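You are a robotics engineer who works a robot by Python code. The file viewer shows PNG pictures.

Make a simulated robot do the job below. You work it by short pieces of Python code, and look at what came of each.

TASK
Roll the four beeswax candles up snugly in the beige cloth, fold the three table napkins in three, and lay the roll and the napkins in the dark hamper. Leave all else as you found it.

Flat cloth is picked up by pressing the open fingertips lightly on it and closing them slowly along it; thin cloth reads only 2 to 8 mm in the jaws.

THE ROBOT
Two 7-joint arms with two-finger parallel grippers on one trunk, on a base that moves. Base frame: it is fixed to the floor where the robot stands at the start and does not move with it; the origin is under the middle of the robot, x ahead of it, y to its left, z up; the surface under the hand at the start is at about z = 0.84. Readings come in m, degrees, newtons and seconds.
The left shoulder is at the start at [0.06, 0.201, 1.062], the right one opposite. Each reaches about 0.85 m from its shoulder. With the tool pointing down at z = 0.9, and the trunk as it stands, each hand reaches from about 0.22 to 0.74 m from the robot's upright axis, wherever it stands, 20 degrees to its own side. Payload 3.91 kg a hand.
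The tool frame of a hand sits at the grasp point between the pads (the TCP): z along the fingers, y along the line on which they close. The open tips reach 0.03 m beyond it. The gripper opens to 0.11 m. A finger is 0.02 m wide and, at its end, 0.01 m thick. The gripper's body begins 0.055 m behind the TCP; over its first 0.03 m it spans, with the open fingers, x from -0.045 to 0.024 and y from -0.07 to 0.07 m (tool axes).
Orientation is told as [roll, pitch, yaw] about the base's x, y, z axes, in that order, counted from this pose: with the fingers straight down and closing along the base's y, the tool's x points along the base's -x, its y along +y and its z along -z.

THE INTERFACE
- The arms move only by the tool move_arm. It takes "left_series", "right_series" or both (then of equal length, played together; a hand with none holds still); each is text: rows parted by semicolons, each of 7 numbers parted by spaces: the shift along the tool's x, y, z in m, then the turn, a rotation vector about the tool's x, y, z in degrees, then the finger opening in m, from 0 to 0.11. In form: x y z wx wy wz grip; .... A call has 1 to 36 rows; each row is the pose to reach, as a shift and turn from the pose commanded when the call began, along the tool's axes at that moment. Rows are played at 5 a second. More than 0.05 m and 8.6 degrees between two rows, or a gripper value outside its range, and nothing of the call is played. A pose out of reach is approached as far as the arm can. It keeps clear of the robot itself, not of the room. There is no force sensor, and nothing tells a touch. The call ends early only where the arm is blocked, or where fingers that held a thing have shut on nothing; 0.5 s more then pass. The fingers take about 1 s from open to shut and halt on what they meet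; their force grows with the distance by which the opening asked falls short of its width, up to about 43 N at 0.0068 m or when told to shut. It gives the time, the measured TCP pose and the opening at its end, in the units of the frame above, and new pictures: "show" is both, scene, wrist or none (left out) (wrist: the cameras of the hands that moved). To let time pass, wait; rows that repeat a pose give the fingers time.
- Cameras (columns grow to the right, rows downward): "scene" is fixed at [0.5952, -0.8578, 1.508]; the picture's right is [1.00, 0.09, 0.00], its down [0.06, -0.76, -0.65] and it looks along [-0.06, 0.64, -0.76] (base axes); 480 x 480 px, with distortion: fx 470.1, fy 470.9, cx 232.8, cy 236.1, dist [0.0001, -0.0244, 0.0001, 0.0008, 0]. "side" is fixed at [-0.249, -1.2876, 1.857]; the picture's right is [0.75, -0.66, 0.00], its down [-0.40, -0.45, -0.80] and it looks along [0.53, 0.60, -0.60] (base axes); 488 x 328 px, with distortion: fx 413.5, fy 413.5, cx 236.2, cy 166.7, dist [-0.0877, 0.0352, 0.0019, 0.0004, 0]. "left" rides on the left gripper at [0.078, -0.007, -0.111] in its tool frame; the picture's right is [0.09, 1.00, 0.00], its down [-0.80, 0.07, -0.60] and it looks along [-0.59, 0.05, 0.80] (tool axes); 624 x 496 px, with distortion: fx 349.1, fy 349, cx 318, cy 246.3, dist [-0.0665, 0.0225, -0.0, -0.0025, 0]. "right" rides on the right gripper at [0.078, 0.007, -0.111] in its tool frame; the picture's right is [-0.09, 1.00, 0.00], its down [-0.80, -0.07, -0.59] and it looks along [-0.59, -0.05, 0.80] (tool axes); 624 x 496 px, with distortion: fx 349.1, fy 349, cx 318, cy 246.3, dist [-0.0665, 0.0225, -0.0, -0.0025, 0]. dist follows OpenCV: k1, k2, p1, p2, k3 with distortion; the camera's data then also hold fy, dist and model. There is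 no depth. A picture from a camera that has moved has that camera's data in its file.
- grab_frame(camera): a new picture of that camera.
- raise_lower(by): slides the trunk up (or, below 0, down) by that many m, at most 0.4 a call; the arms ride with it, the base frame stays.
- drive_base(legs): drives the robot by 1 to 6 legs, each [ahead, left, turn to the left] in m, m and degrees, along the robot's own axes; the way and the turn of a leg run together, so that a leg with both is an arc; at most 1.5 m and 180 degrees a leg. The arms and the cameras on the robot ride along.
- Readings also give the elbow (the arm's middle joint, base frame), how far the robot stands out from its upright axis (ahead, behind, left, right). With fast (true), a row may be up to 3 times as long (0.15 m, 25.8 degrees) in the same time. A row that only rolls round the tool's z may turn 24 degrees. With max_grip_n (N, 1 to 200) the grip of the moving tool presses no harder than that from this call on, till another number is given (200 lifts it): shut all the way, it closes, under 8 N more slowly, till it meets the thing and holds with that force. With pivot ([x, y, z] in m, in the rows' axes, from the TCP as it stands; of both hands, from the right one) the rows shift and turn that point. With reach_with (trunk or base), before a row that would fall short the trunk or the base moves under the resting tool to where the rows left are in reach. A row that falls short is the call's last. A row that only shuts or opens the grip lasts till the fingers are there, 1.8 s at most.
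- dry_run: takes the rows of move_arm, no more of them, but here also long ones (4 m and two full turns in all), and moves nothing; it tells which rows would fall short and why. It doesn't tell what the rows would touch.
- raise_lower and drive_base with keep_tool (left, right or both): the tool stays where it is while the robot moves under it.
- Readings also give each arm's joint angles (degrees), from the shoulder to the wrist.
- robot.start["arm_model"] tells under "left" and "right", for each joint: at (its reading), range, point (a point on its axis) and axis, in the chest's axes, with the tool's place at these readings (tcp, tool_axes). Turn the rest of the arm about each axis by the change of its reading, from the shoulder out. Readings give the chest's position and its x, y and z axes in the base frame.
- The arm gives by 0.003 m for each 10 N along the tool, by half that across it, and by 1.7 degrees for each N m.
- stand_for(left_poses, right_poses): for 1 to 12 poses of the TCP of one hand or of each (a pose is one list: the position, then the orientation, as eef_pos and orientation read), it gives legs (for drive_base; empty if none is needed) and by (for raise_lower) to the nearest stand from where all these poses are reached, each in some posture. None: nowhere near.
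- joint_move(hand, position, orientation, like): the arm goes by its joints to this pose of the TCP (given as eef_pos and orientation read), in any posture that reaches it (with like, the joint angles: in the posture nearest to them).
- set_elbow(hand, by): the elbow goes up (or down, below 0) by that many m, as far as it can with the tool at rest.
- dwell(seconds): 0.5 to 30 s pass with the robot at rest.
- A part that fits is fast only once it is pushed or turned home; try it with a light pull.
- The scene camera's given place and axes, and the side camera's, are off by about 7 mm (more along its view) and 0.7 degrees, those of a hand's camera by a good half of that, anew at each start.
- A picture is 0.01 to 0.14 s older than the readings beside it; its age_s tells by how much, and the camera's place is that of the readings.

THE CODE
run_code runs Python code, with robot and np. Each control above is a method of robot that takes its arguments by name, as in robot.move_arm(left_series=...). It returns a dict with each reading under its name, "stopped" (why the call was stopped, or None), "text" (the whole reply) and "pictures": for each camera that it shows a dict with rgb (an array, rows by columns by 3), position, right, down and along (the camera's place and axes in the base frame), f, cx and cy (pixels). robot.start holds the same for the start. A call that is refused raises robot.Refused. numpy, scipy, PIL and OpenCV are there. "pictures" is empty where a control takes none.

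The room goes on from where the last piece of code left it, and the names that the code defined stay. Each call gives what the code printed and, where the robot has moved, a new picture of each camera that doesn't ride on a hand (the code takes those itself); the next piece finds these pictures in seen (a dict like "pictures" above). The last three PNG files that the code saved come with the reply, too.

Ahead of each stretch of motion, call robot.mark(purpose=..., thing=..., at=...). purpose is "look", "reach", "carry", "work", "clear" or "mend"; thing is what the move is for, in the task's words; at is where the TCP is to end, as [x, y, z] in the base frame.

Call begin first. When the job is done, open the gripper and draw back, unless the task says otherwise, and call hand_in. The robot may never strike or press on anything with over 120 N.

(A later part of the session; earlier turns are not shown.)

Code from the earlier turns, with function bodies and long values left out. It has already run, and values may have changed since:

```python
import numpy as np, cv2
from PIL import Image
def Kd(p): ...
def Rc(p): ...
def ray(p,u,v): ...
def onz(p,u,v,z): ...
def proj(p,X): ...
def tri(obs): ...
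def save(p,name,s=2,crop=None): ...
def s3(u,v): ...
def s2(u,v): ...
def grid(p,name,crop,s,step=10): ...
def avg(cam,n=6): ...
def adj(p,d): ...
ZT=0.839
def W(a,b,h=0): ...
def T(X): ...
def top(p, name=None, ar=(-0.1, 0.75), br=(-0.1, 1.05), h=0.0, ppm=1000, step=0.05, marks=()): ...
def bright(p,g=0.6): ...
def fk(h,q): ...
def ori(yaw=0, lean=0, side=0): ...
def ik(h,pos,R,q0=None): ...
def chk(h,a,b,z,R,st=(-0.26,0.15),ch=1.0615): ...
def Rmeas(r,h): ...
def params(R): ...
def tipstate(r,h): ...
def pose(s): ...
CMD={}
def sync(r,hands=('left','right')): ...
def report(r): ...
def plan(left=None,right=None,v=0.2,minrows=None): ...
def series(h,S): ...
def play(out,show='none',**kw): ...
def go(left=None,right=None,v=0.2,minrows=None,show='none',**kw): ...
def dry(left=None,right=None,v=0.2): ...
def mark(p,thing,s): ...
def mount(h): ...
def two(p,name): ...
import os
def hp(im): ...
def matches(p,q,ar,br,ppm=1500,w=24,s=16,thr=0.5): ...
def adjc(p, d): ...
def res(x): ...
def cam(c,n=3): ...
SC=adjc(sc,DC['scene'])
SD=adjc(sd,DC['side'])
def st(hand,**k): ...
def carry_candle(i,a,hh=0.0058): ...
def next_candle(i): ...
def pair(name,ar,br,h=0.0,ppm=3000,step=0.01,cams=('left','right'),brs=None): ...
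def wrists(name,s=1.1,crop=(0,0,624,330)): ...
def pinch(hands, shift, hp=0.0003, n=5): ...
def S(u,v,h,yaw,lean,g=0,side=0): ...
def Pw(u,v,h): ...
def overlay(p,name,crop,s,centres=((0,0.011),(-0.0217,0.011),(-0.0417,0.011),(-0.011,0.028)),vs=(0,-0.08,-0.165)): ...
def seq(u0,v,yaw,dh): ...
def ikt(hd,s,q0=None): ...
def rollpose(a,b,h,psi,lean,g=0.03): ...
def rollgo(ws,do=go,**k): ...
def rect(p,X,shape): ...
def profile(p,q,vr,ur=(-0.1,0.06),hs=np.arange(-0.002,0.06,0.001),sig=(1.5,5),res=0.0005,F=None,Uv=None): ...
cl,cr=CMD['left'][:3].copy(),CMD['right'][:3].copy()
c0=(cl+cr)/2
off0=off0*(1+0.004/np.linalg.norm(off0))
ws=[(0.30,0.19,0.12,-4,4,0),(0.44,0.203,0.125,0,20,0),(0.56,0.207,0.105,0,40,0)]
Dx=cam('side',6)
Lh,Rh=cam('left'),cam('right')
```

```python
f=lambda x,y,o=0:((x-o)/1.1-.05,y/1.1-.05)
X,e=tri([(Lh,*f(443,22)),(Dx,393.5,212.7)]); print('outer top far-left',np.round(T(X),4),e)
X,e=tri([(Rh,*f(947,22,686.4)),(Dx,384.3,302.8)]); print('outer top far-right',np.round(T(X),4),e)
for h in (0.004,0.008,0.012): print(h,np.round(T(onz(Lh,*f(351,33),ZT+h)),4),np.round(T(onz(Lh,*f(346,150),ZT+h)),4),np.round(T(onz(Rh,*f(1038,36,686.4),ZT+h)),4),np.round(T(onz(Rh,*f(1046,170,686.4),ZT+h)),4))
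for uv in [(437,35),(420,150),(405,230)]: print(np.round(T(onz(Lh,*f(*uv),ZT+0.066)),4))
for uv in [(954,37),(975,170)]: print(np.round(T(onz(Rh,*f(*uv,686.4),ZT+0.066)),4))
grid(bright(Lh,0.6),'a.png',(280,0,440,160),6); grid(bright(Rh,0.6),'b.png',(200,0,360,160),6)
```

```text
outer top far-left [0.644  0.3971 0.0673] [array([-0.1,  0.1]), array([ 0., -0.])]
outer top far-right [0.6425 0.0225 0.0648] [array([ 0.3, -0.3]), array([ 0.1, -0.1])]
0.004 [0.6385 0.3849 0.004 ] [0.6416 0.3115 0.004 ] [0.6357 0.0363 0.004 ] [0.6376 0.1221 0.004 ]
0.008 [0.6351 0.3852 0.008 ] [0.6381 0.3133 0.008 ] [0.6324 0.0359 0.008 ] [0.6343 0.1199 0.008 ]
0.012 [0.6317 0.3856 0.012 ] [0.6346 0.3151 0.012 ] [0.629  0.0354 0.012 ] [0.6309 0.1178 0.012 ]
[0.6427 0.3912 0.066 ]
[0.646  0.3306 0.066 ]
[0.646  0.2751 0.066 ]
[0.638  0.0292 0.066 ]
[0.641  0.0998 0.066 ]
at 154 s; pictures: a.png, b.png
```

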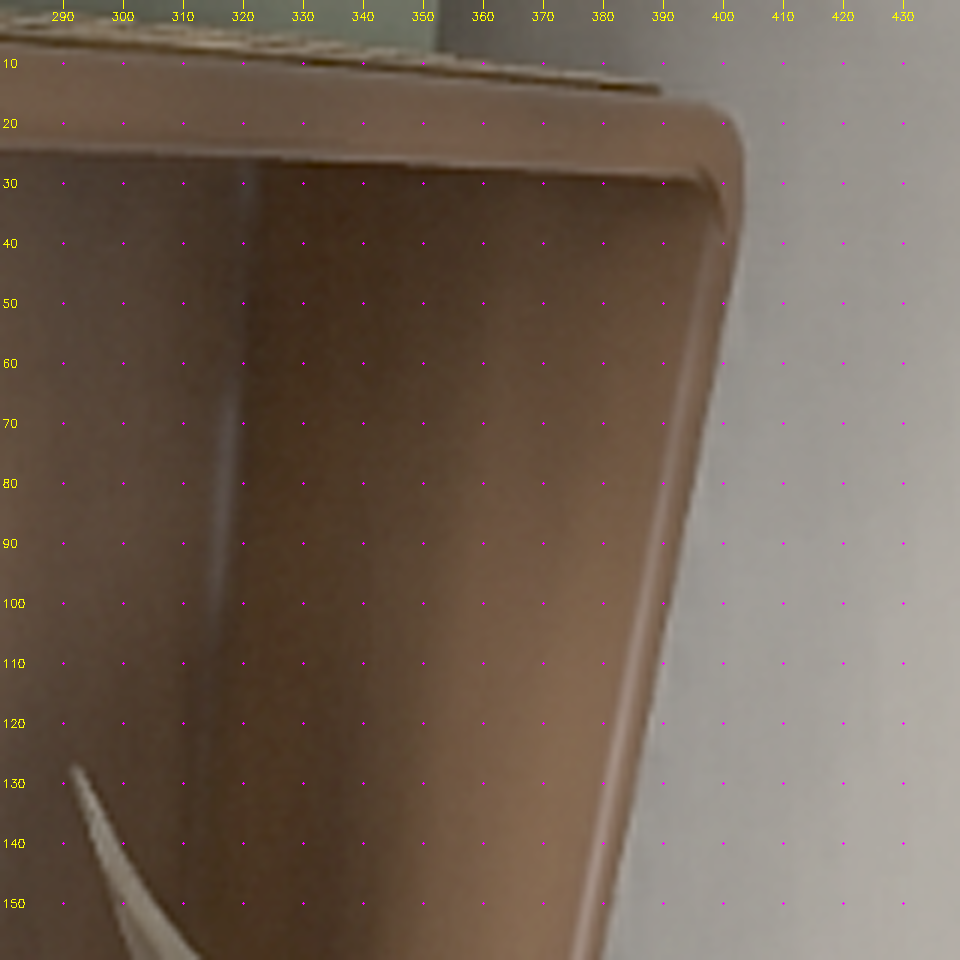

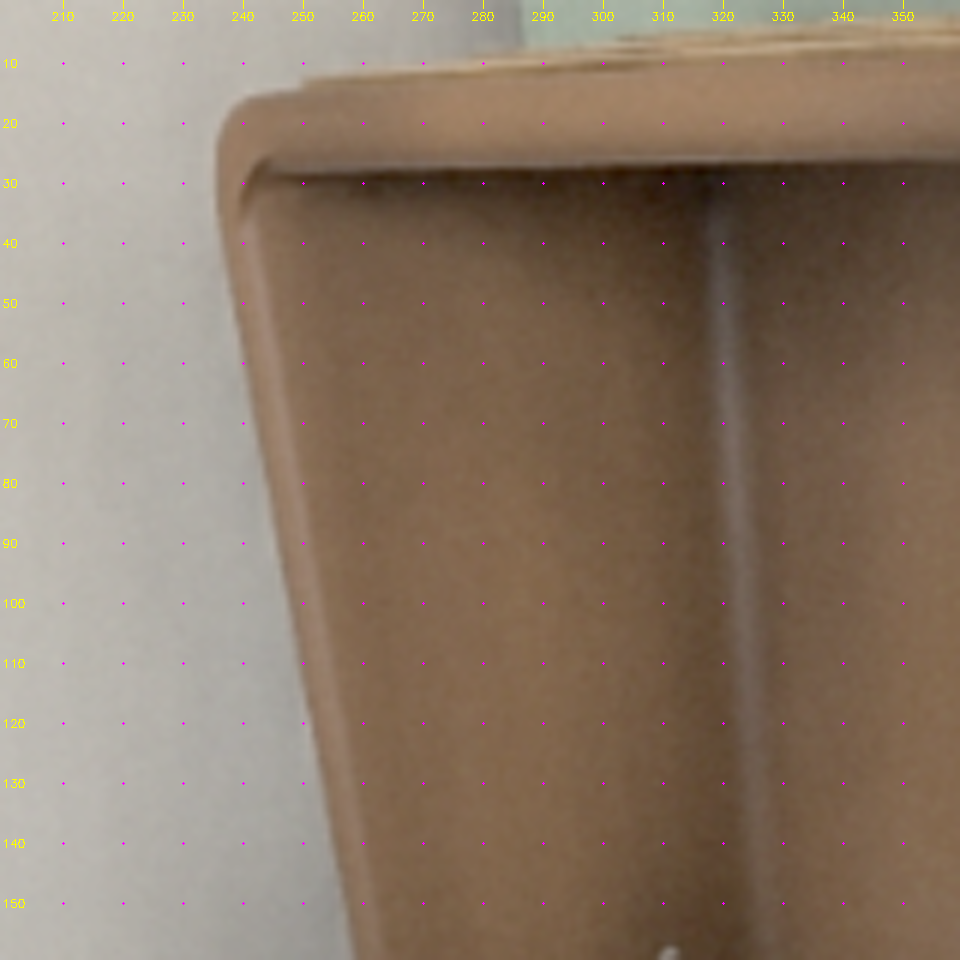

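```python
ws=[(0.566,0.207,0.06,0,40,0),(0.575,0.207,0.03,0,41,0),(0.598,0.207,0.021,0,45,0)]
rollgo(ws,do=dry)
r=rollgo(ws,v=[0.08,0.05,0.04])
wrists('c.png',crop=(0,0,624,330)); Dx=cam('side',6); grid(bright(Dx,0.6),'a.png',(270,180,410,320),7)
```

```text
4 rows: every row is in reach
left tip [0.5972 0.3265 0.0215] ang [-90.3  45.1  -0.2] g 0.0044 err mm [-0.1  0.5  0.7] q [-1, 84, 6, 21, -36, 32, -77]
right tip [0.5967 0.0889 0.0227] ang [90.  45.2 -0.1] g 0.0037 err mm [-2.   0.9  1.5] q [-10, 88, 0, 18, -40, 36, -63]
t 156.8 stopped None
at 157 s; pictures: scene, side, c.png, a.png
```

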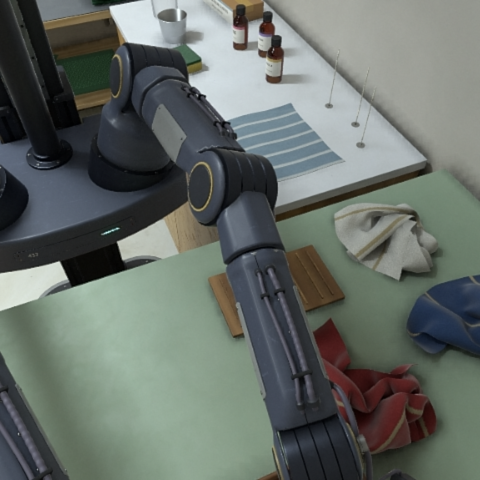

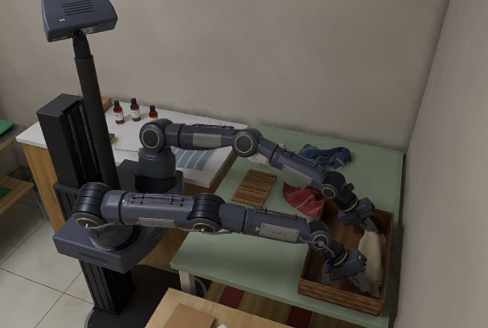

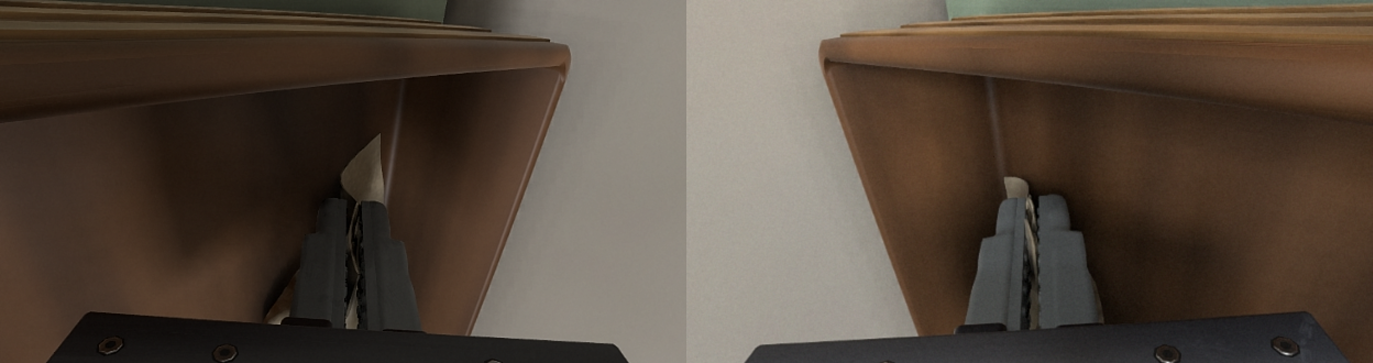

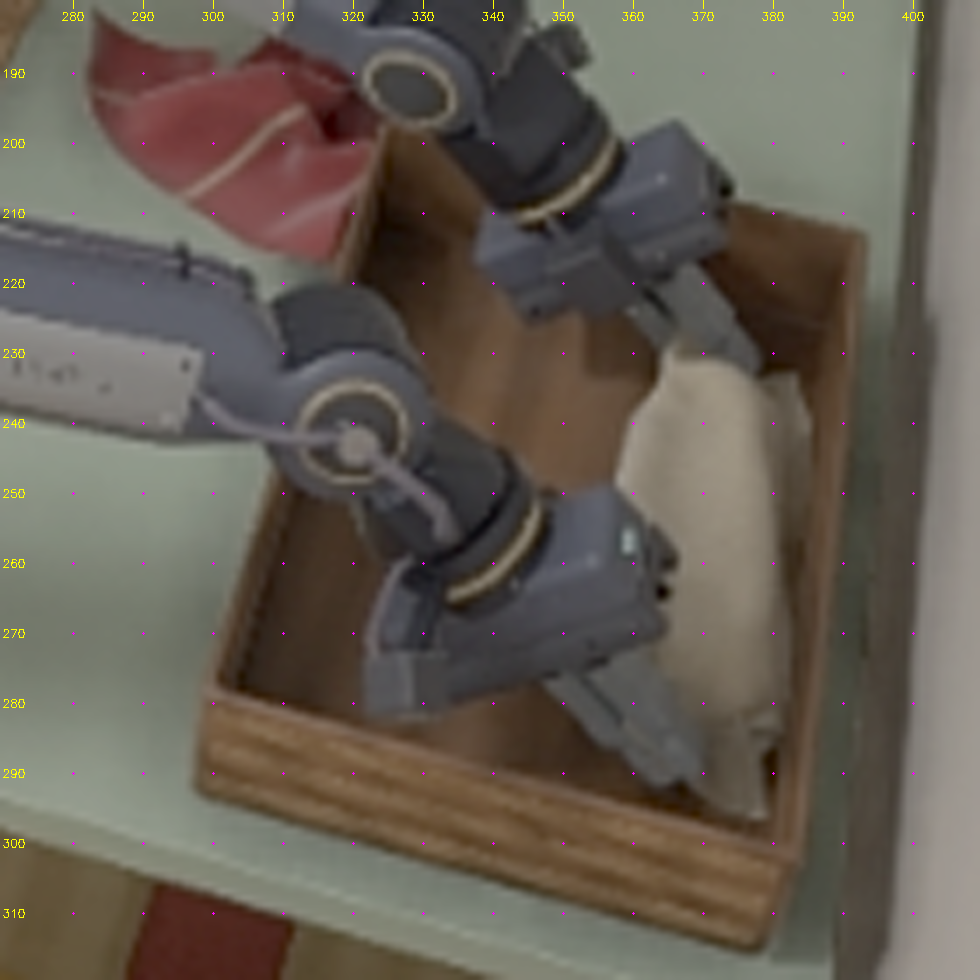

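```python
Lw=[st('left',h=0.031,a=0.601,g=0.032),st('left',h=0.04,a=0.594,b=0.343,g=0.04),st('left',h=0.1,a=0.555,b=0.343,lean=35,g=0.06)]
Rw=[st('right',h=0.031,a=0.601,g=0.032),st('right',h=0.04,a=0.594,b=0.073,g=0.04),st('right',h=0.1,a=0.555,b=0.073,lean=35,g=0.06)]
mark('clear','roll',Lw[-1])
go(Lw,Rw,v=[0.05,0.05,0.1],minrows=[4,2,1])
wrists('c.png',crop=(0,0,624,330)); Dx=cam('side',6); grid(bright(Dx,0.6),'a.png',(270,180,410,320),7)
Lh,Rh=cam('left',4),cam('right',4)
```

```text
left tip [0.555  0.3433 0.1005] ang [-89.9  35.2  -0.1] g 0.0598 err mm [-0.   0.3  0.5] q [-2, 71, 8, 28, -34, 48, -80]
right tip [0.552  0.0735 0.101 ] ang [90.  34.9 -0.1] g 0.0596 err mm [-3.   0.5  1. ] q [-11, 74, 3, 28, -36, 50, -67]
t 159.4 stopped None
at 159 s; pictures: scene, side, c.png, a.png
```

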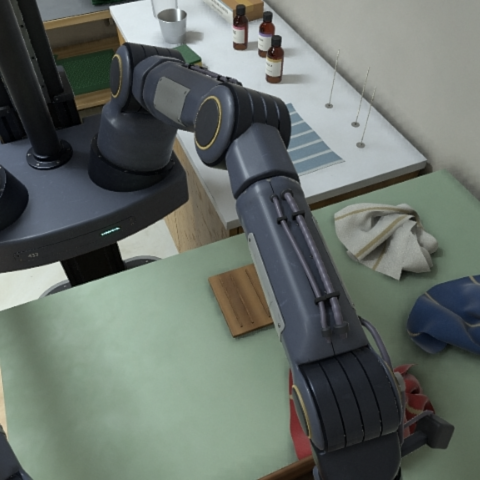

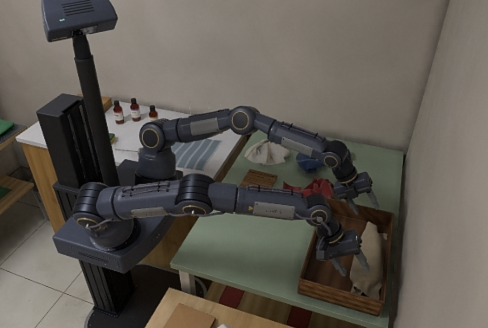

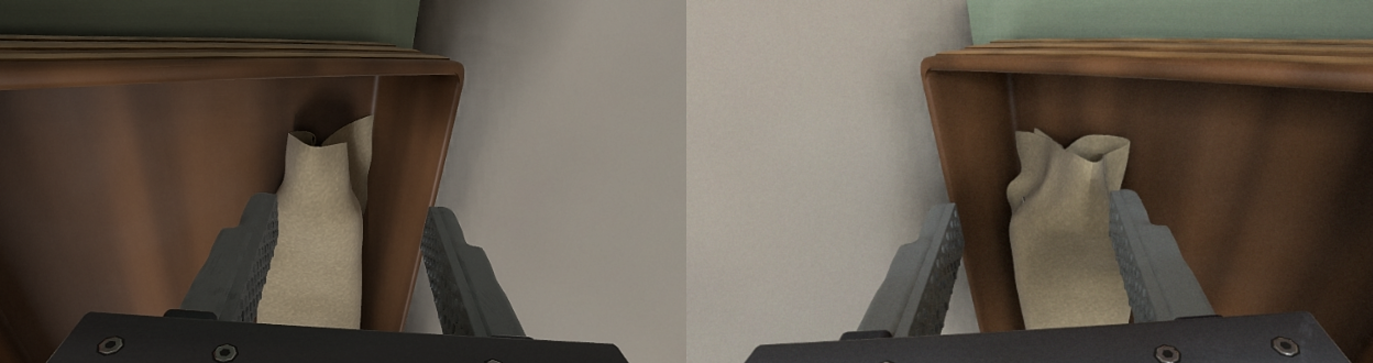

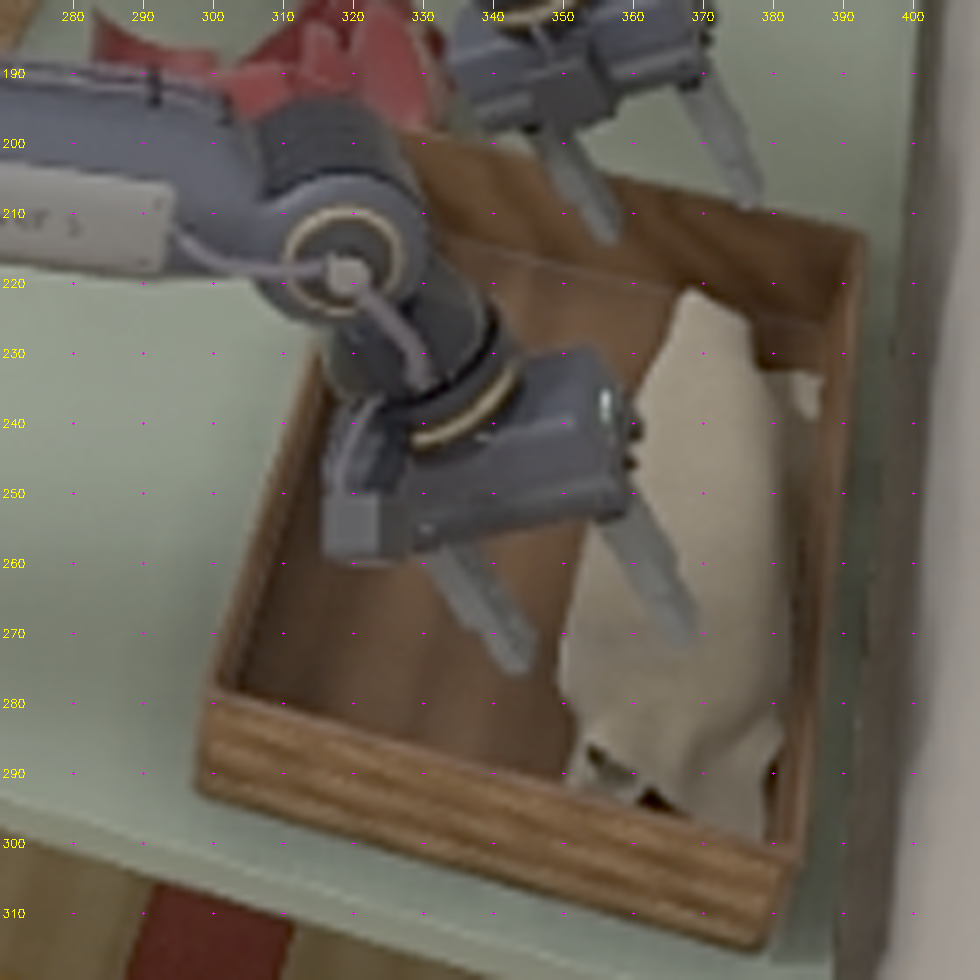

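```python
top(Lh,'t1.png',ar=(0.48,0.66),br=(0.0,0.42),h=0.025,ppm=2600,step=0.02); top(Rh,'t2.png',ar=(0.48,0.66),br=(0.0,0.42),h=0.025,ppm=2600,step=0.02); top(bright(Dx,0.7),'t3.png',ar=(0.48,0.66),br=(0.0,0.42),h=0.025,ppm=2600,step=0.02)
Image.fromarray(np.vstack([np.array(Image.open(f't{i}.png')) for i in (1,2,3)])).save('a.png')
for i in (1,2,3): os.remove(f't{i}.png')
grid(bright(Lh,0.8),'b.png',(200,80,400,310),4,step=20); grid(bright(Rh,0.8),'c.png',(250,80,450,310),4,step=20)
```

```text
at 159 s; pictures: a.png, b.png, c.png
```

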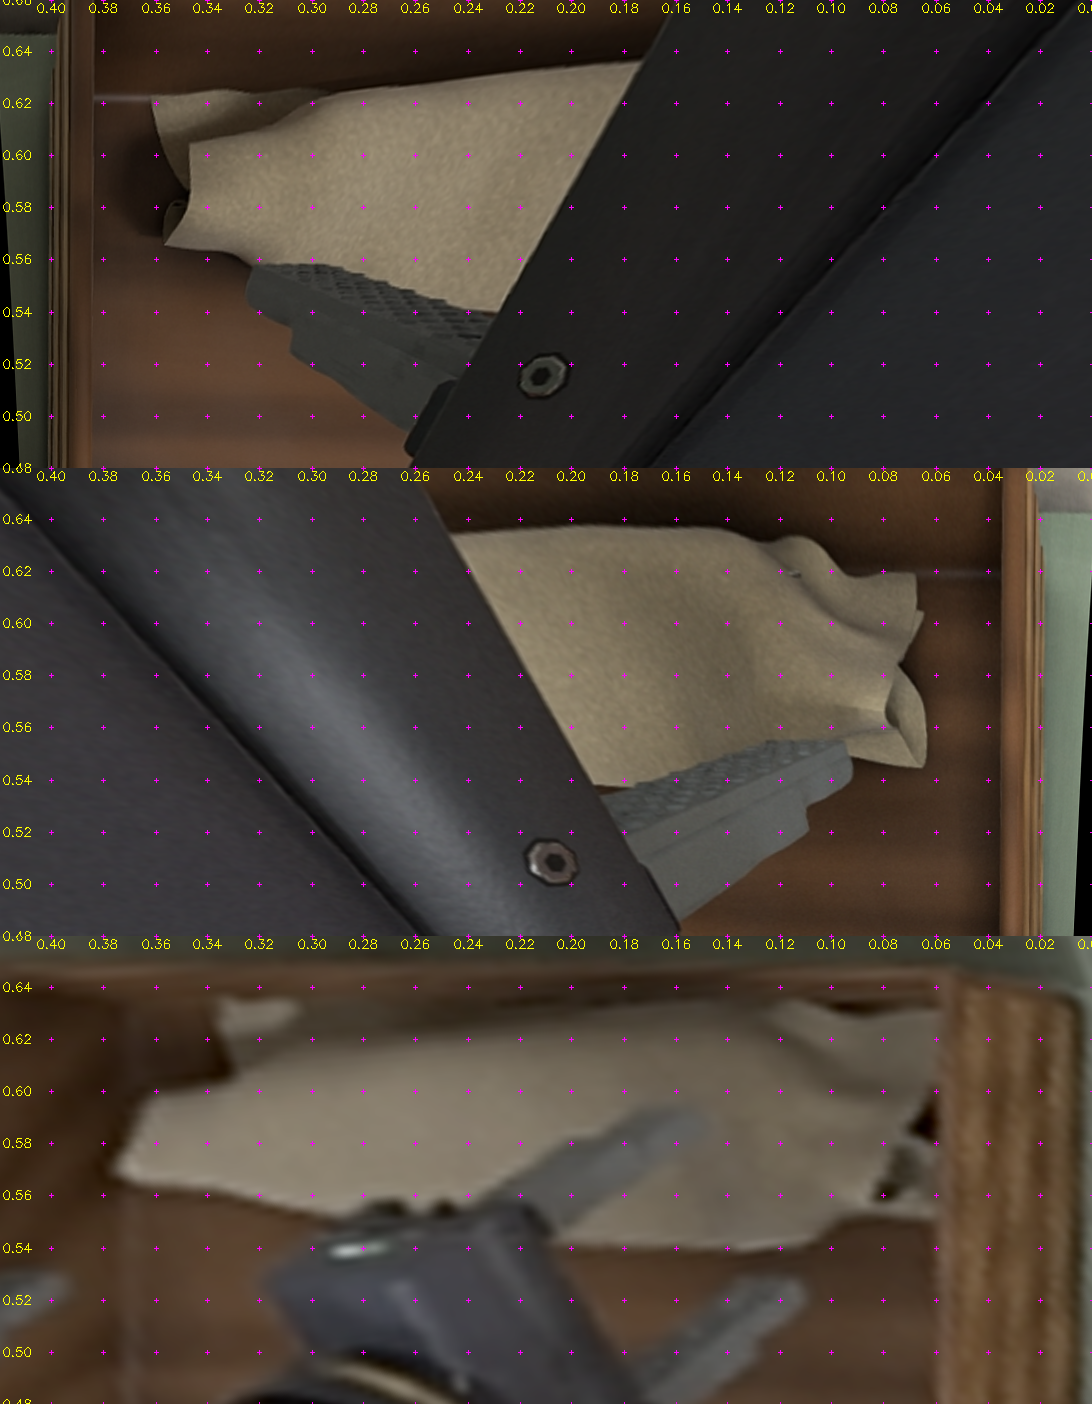

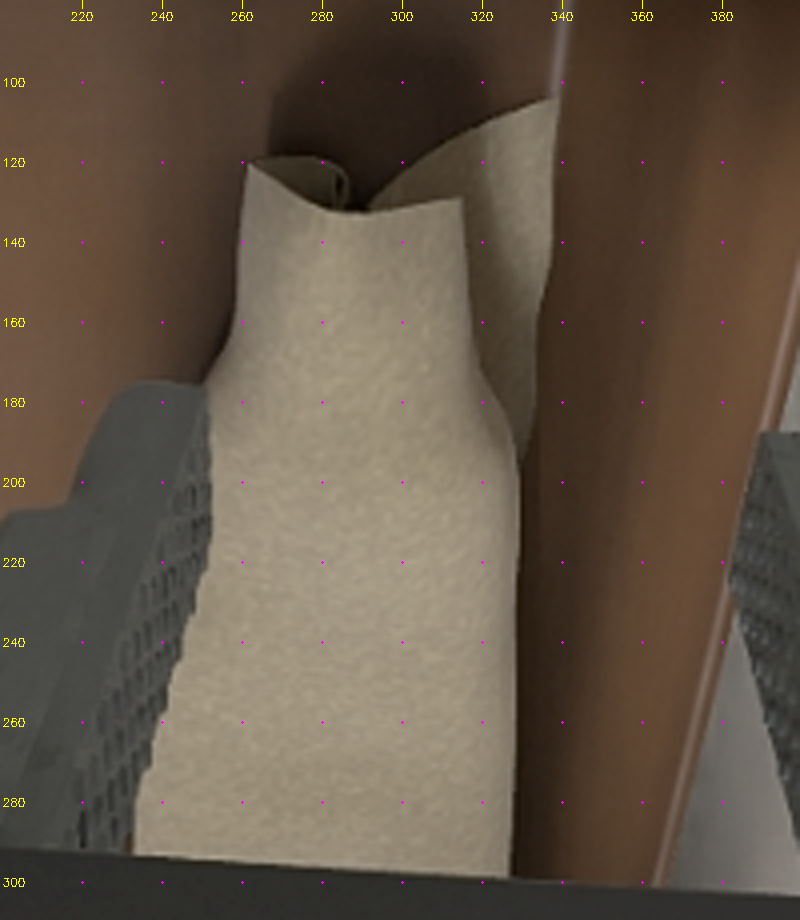

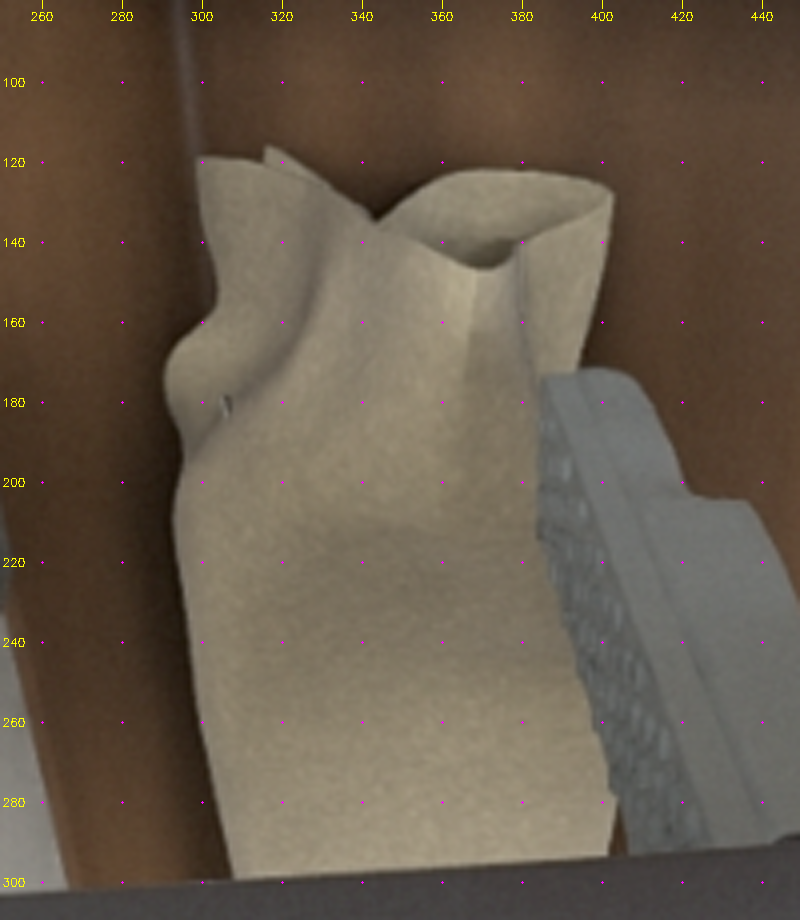

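```python
FH=np.array([0.6,0.0]); UH=np.array([1.,0]); hs=np.arange(0.008,0.07,0.001)
def prof2(p,q,vr,**k):
    return profile(p,q,vr,ur=(-0.1,0.06),hs=np.arange(0.0,0.07,0.001),F=FH,Uv=UH,sig=(1,4),**k)
mark('clear','roll',[0.5,0.30,0.11,-90,25,0,0.08])
go([[0.535,0.315,0.115,-90,30,0,0.09]],[[0.535,0.115,0.115,90,30,0,0.09]],v=0.1)
Li,Ri=cam('left',4),cam('right',4)
Image.fromarray(np.vstack([prof2(Lh,Li,(0.28,0.30)),prof2(Lh,Li,(0.235,0.255))])).save('a.png')
Image.fromarray(np.vstack([prof2(Rh,Ri,(0.18,0.20)),prof2(Rh,Ri,(0.135,0.155))])).save('b.png')
wrists('c.png')
```

```text
left tip [0.5347 0.3149 0.115 ] ang [-89.8  30.    0.1] g 0.0904 err mm [-0.3 -0.1  0. ] q [-6, 71, 8, 27, -33, 57, -78]
right tip [0.5332 0.1157 0.1164] ang [90.  30.2 -0. ] g 0.0897 err mm [-1.8  0.7  1.4] q [-15, 77, 4, 19, -34, 61, -68]
t 160.6 stopped None
at 161 s; pictures: scene, side, a.png, b.png, c.png
```

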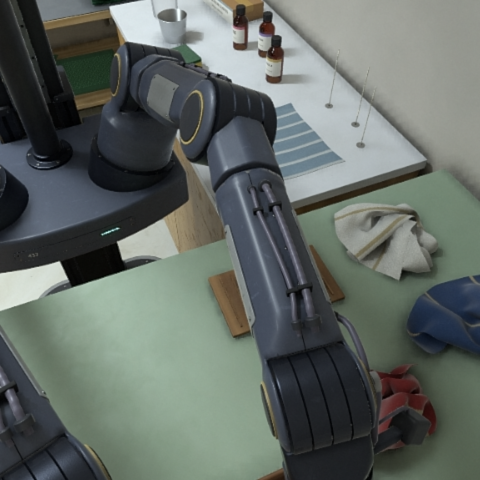

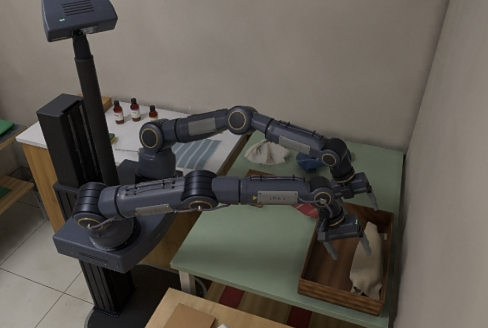

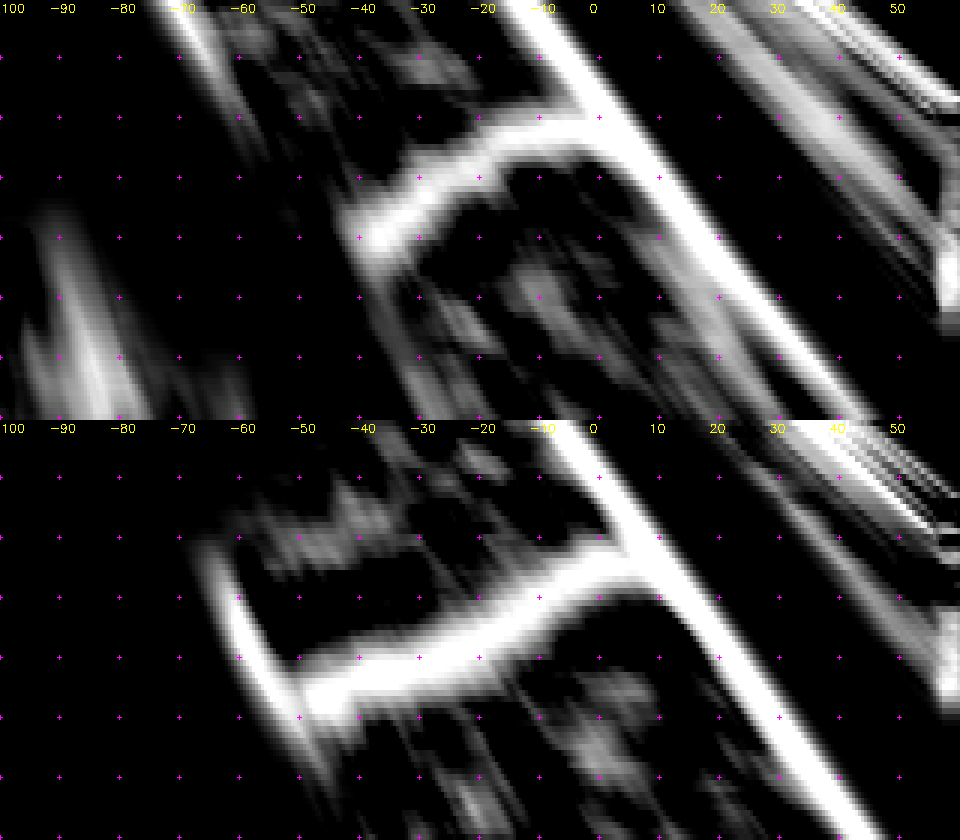

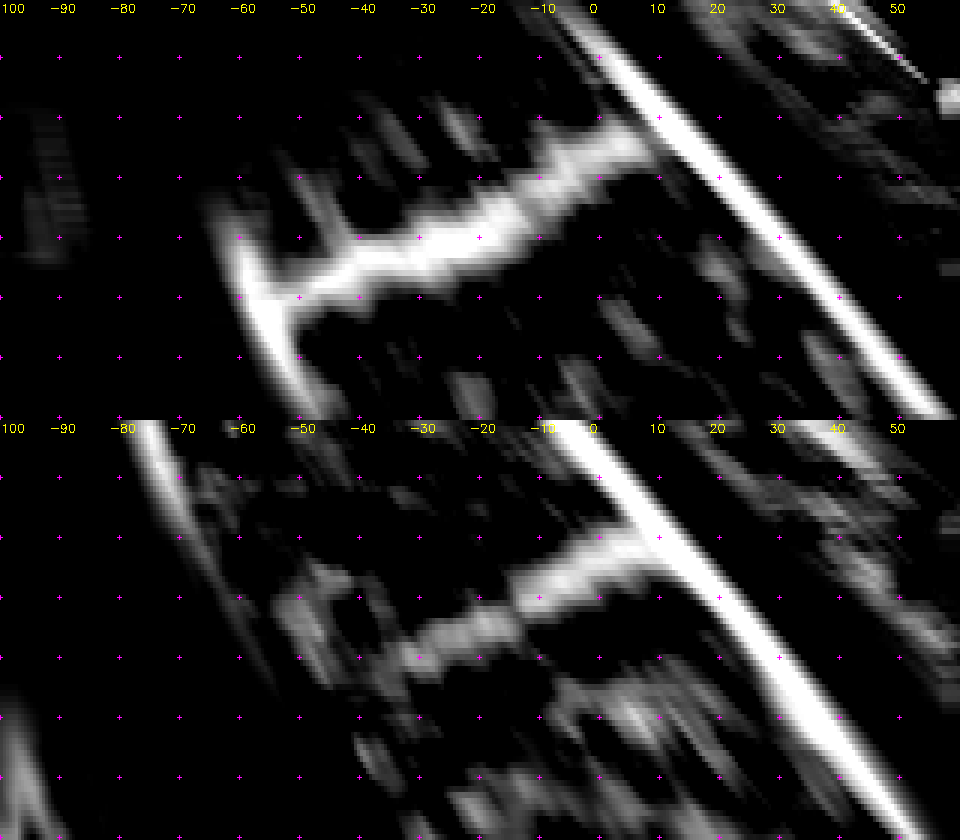

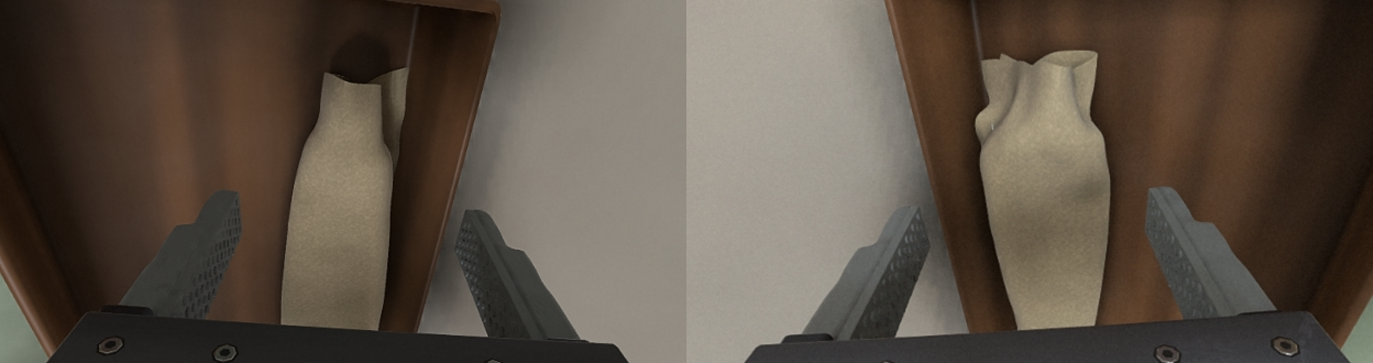

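```python
ps=cam('scene',4); pd=cam('side',4); pl=cam('left',3)
save(ps['rgb'],'s.png') if False else None
Image.fromarray(cv2.resize(ps['rgb'],None,fx=2,fy=2,interpolation=cv2.INTER_CUBIC)).save('s.png')
Image.fromarray(cv2.resize(pd['rgb'],None,fx=2.4,fy=2.4,interpolation=cv2.INTER_CUBIC)).save('d.png')
Image.fromarray(cv2.resize(pl['rgb'],None,fx=1.5,fy=1.5,interpolation=cv2.INTER_CUBIC)).save('l.png')
```

```text
at 161 s; pictures: s.png, d.png, l.png
```

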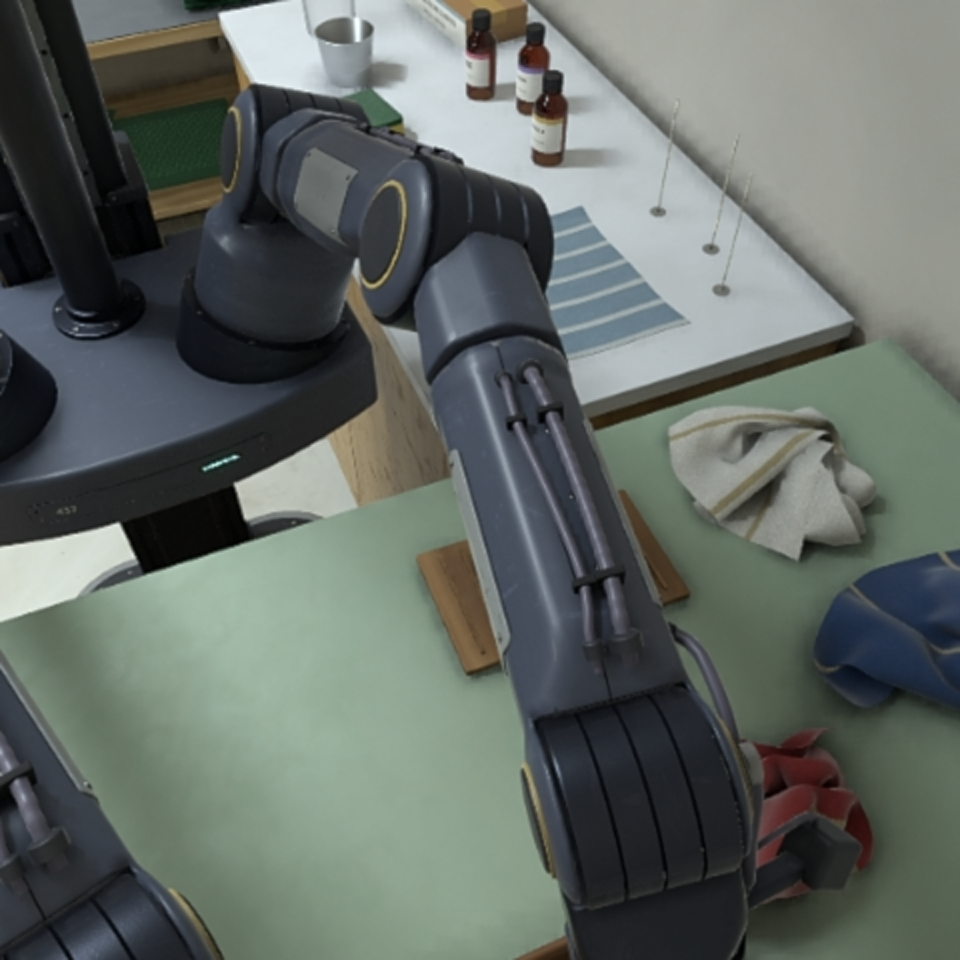

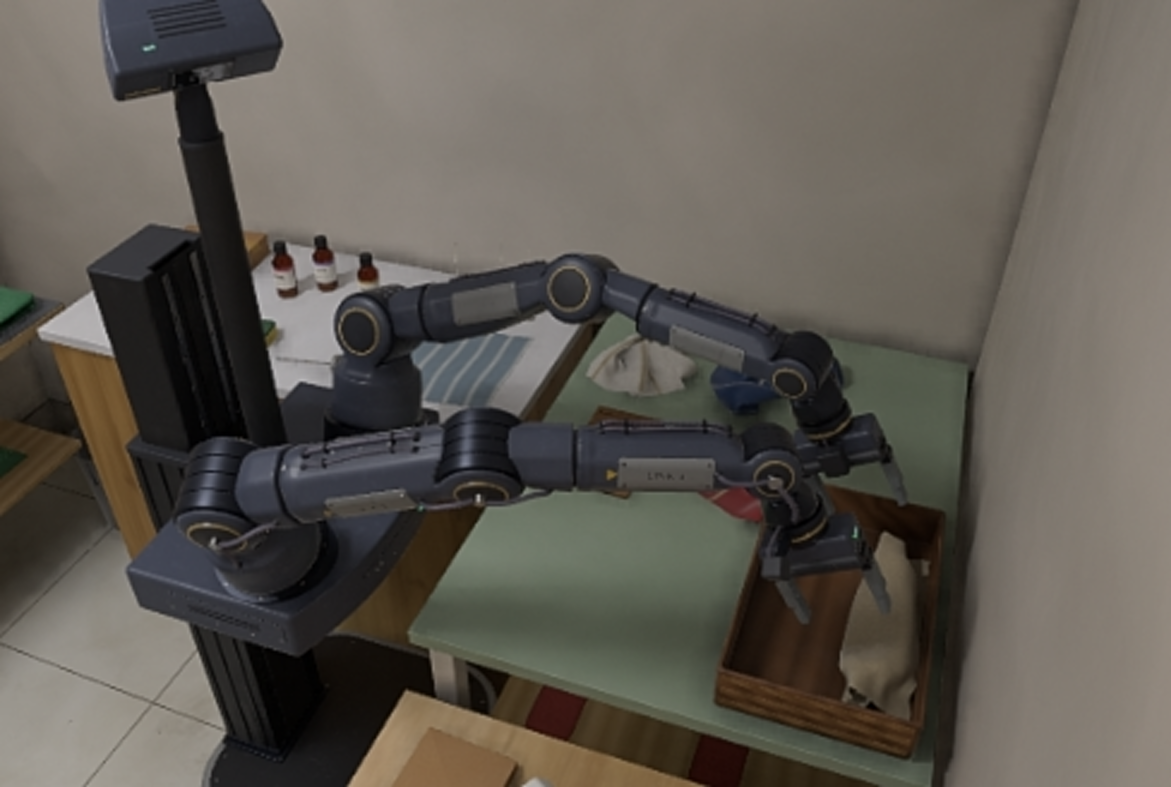

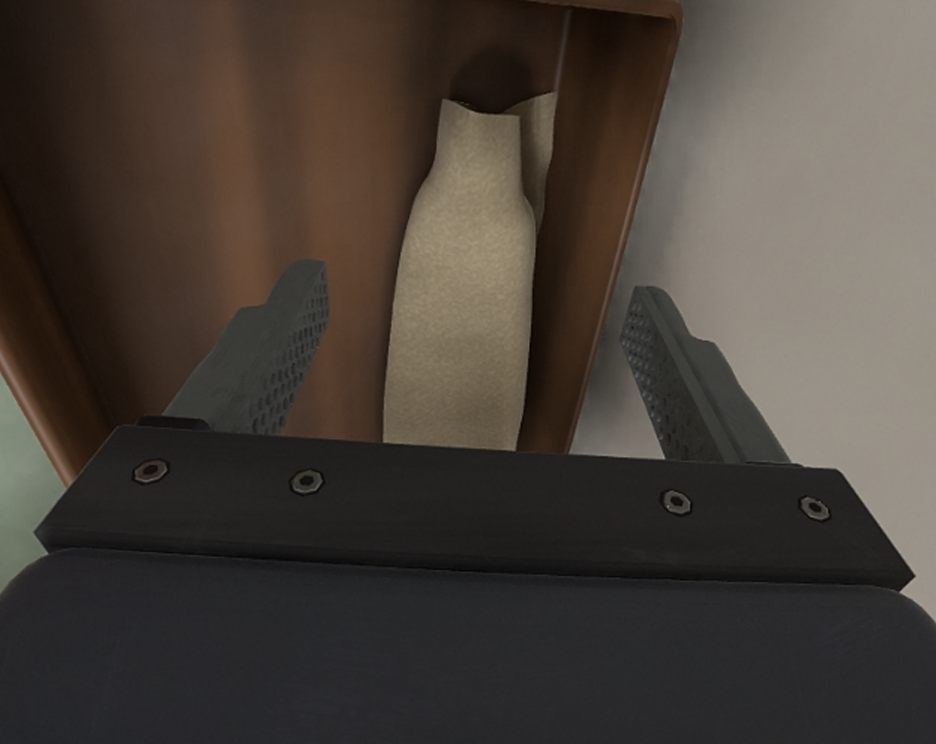

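```python
L=[]
for k,v in list(globals().items()):
    if isinstance(v,dict) and 'rgb' in v:
        L.append((k,v['rgb'].shape,np.round(T(np.array(v['position'])),3)))
for x in L: print(x)
import glob; print(sorted(glob.glob('*.png')))
```

```text
('p', (496, 624, 3), array([-0.031, -0.282,  0.33 ]))
('sc', (480, 480, 3), array([0.52 , 0.213, 0.669]))
('sd', (328, 488, 3), array([ 0.498, -0.734,  1.018]))
('SC', (480, 480, 3), array([0.515, 0.205, 0.672]))
('SD', (328, 488, 3), array([ 0.496, -0.734,  1.022]))
('L0', (496, 624, 3), array([-0.322,  0.409,  0.37 ]))
('R0', (496, 624, 3), array([-0.027,  0.084,  0.33 ]))
('SC1', (480, 480, 3), array([0.513, 0.205, 0.671]))
('SD1', (328, 488, 3), array([ 0.497, -0.731,  1.022]))
('L1', (496, 624, 3), array([0.104, 0.136, 0.37 ]))
('R1', (496, 624, 3), array([-0.031, -0.282,  0.33 ]))
('L2', (496, 624, 3), array([0.05 , 0.366, 0.192]))
('L2c', (496, 624, 3), array([0.051, 0.366, 0.19 ]))
('Lx', (496, 624, 3), array([0.193, 0.346, 0.167]))
('Sx', (480, 480, 3), array([0.515, 0.205, 0.672]))
('Dx', (328, 488, 3), array([ 0.496, -0.734,  1.022]))
('La', (496, 624, 3), array([0.245, 0.328, 0.17 ]))
('Ra', (496, 624, 3), array([0.206, 0.057, 0.168]))
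('Sa', (480, 480, 3), array([0.515, 0.205, 0.672]))
('Lb', (496, 624, 3), array([0.231, 0.33 , 0.185]))
('Rb', (496, 624, 3), array([0.192, 0.058, 0.183]))
('Lc', (496, 624, 3), array([0.244, 0.395, 0.18 ]))
('Rc_', (496, 624, 3), array([ 0.187, -0.018,  0.178]))
('Lh', (496, 624, 3), array([0.469, 0.422, 0.21 ]))
('Rh', (496, 624, 3), array([ 0.468, -0.001,  0.209]))
('Li', (496, 624, 3), array([0.459, 0.393, 0.232]))
('Ri', (496, 624, 3), array([0.458, 0.041, 0.231]))
('ps', (480, 480, 3), array([0.515, 0.205, 0.672]))
('pd', (328, 488, 3), array([ 0.496, -0.734,  1.022]))
('pl', (496, 624, 3), array([0.459, 0.393, 0.232]))
['a.png', 'b.png', 'c.png', 'd.png', 'l.png', 'left0.png', 'right0.png', 's.png', 'scene0.png', 'side0.png']
at 161 s; pictures: none, as the robot has not moved
```

```python
grid(SC,'a.png',(230,170,480,480),4,20)
top(SC,'b.png',ar=(-0.02,0.5),br=(0.3,0.9),h=0.02,ppm=1600,step=0.05)
grid(SD,'c.png',(230,120,380,240),7,10)
```

```text
at 161 s; pictures: a.png, b.png, c.png
```

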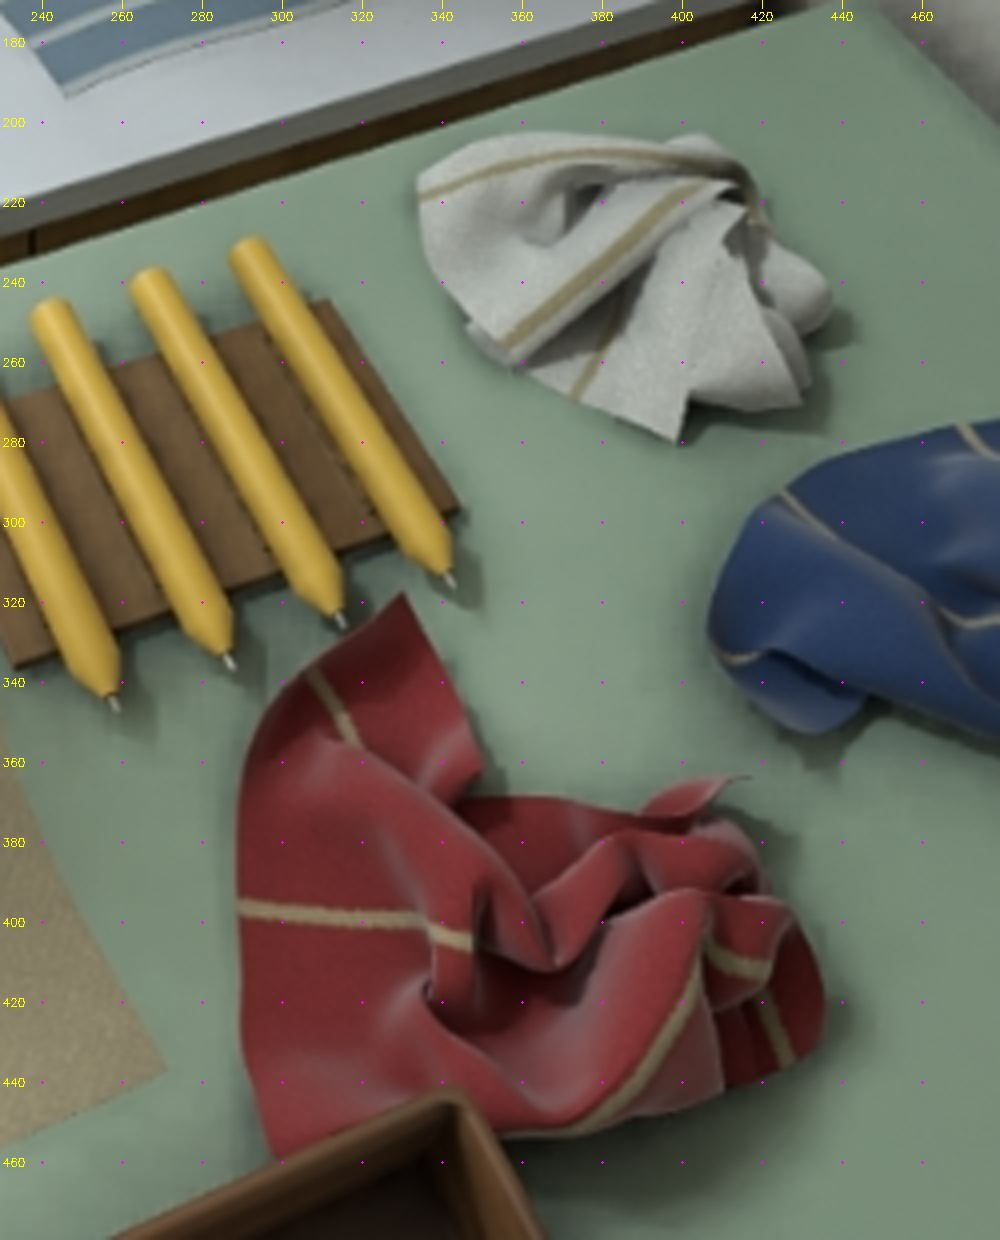

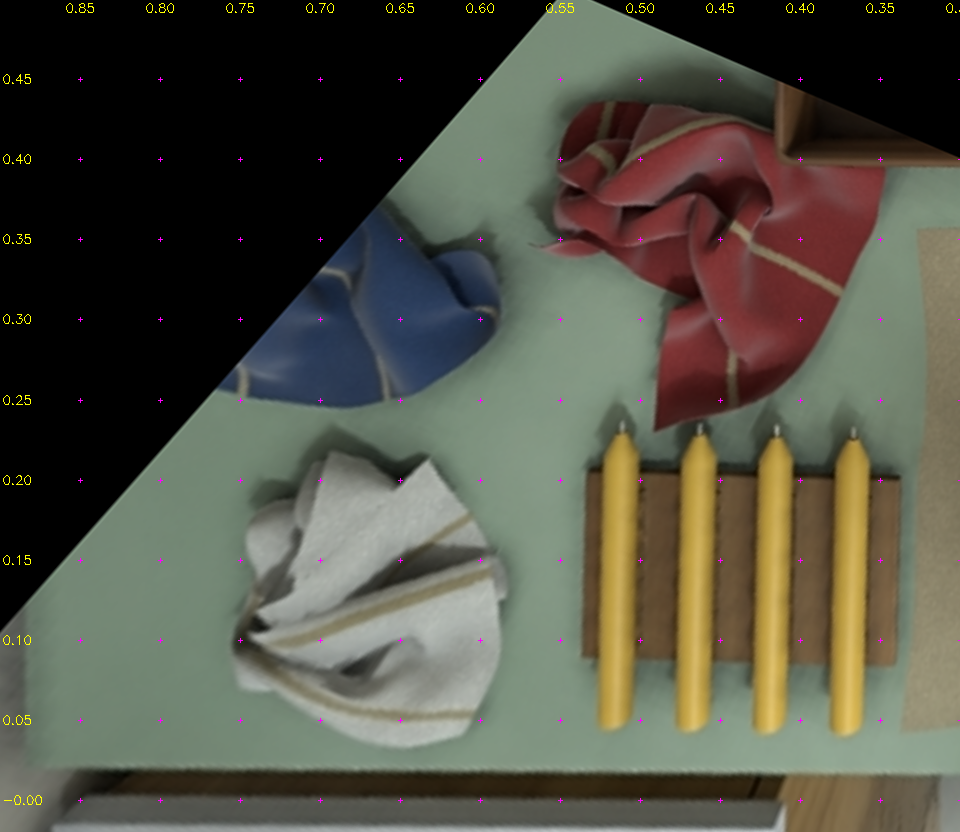

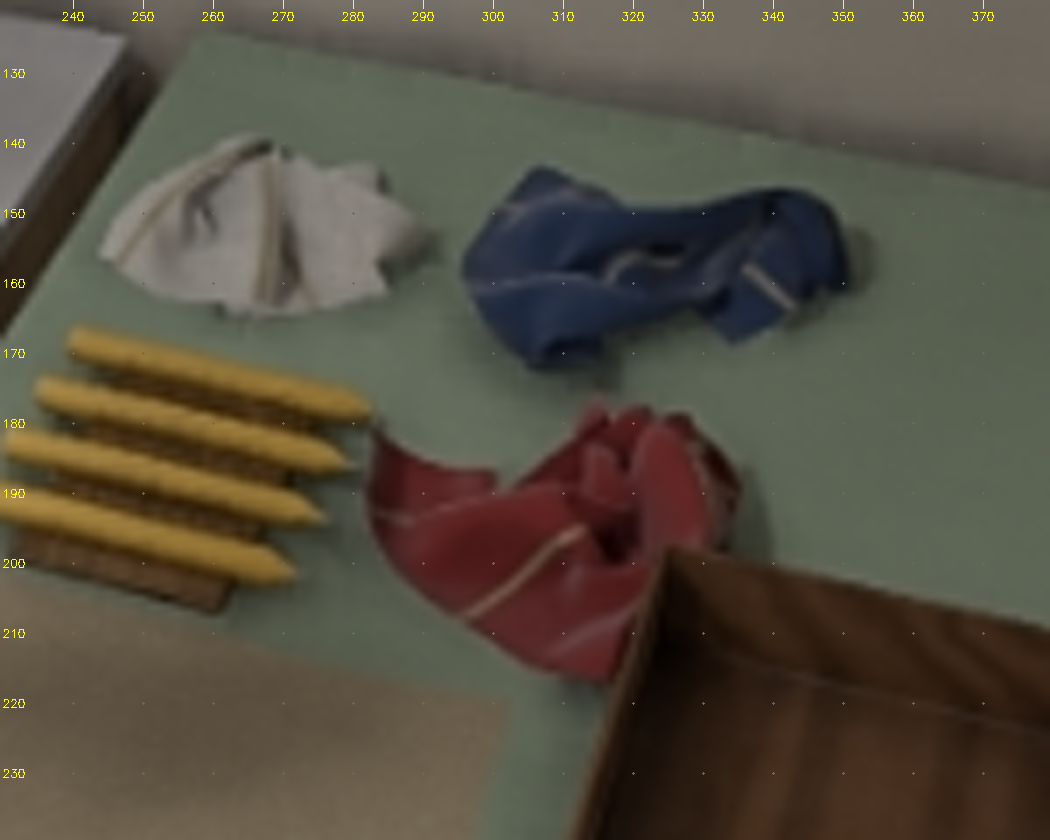

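```python
for a,b in [((329.7,317.3),(283,180)),((306,337),(282.5,193)),((349.5,362.5),(300.5,187)),((289,396),(296,208)),((417,363),(314,177)),((399,280),(285,161.5))]:
    X,e=tri([(SC,*a),(SD,*b)]); print(np.round(T(X),3),e)
Lh_=[0.27,0.47,0.14,0,0,0,0.06]; Rh_=[0.28,0.13,0.15,90,0,0,0.06]
print(ikt('left',Lh_),ikt('right',Rh_))
dry(left=[[0.42,0.39,0.16,-50,14,0,0.08],Lh_],right=[[0.42,0.12,0.16,90,14,0,0.08],Rh_])
```

```text
[0.236 0.485 0.032] [array([0.1, 0.4]), array([-0.1, -0.1])]
[0.244 0.444 0.006] [array([0.6, 2.7]), array([-0.9, -0.7])]
[0.307 0.478 0.023] [array([-0. , -0.2]), array([0., 0.])]
[0.314 0.377 0.006] [array([0.3, 1.2]), array([-0.4, -0.3])]
[0.341 0.579 0.004] [array([-0.2, -0.7]), array([0.2, 0.1])]
[0.204 0.646 0.001] [array([-0. , -0.2]), array([0., 0.])]
([-4, 35, -15, 75, -12, 69, -6], np.float64(0.0), np.float64(0.0)) ([-20, 47, 7, 69, -24, 75, -55], np.float64(0.0), np.float64(0.0))
14 rows: every row is in reach
at 161 s; pictures: scene, side
```

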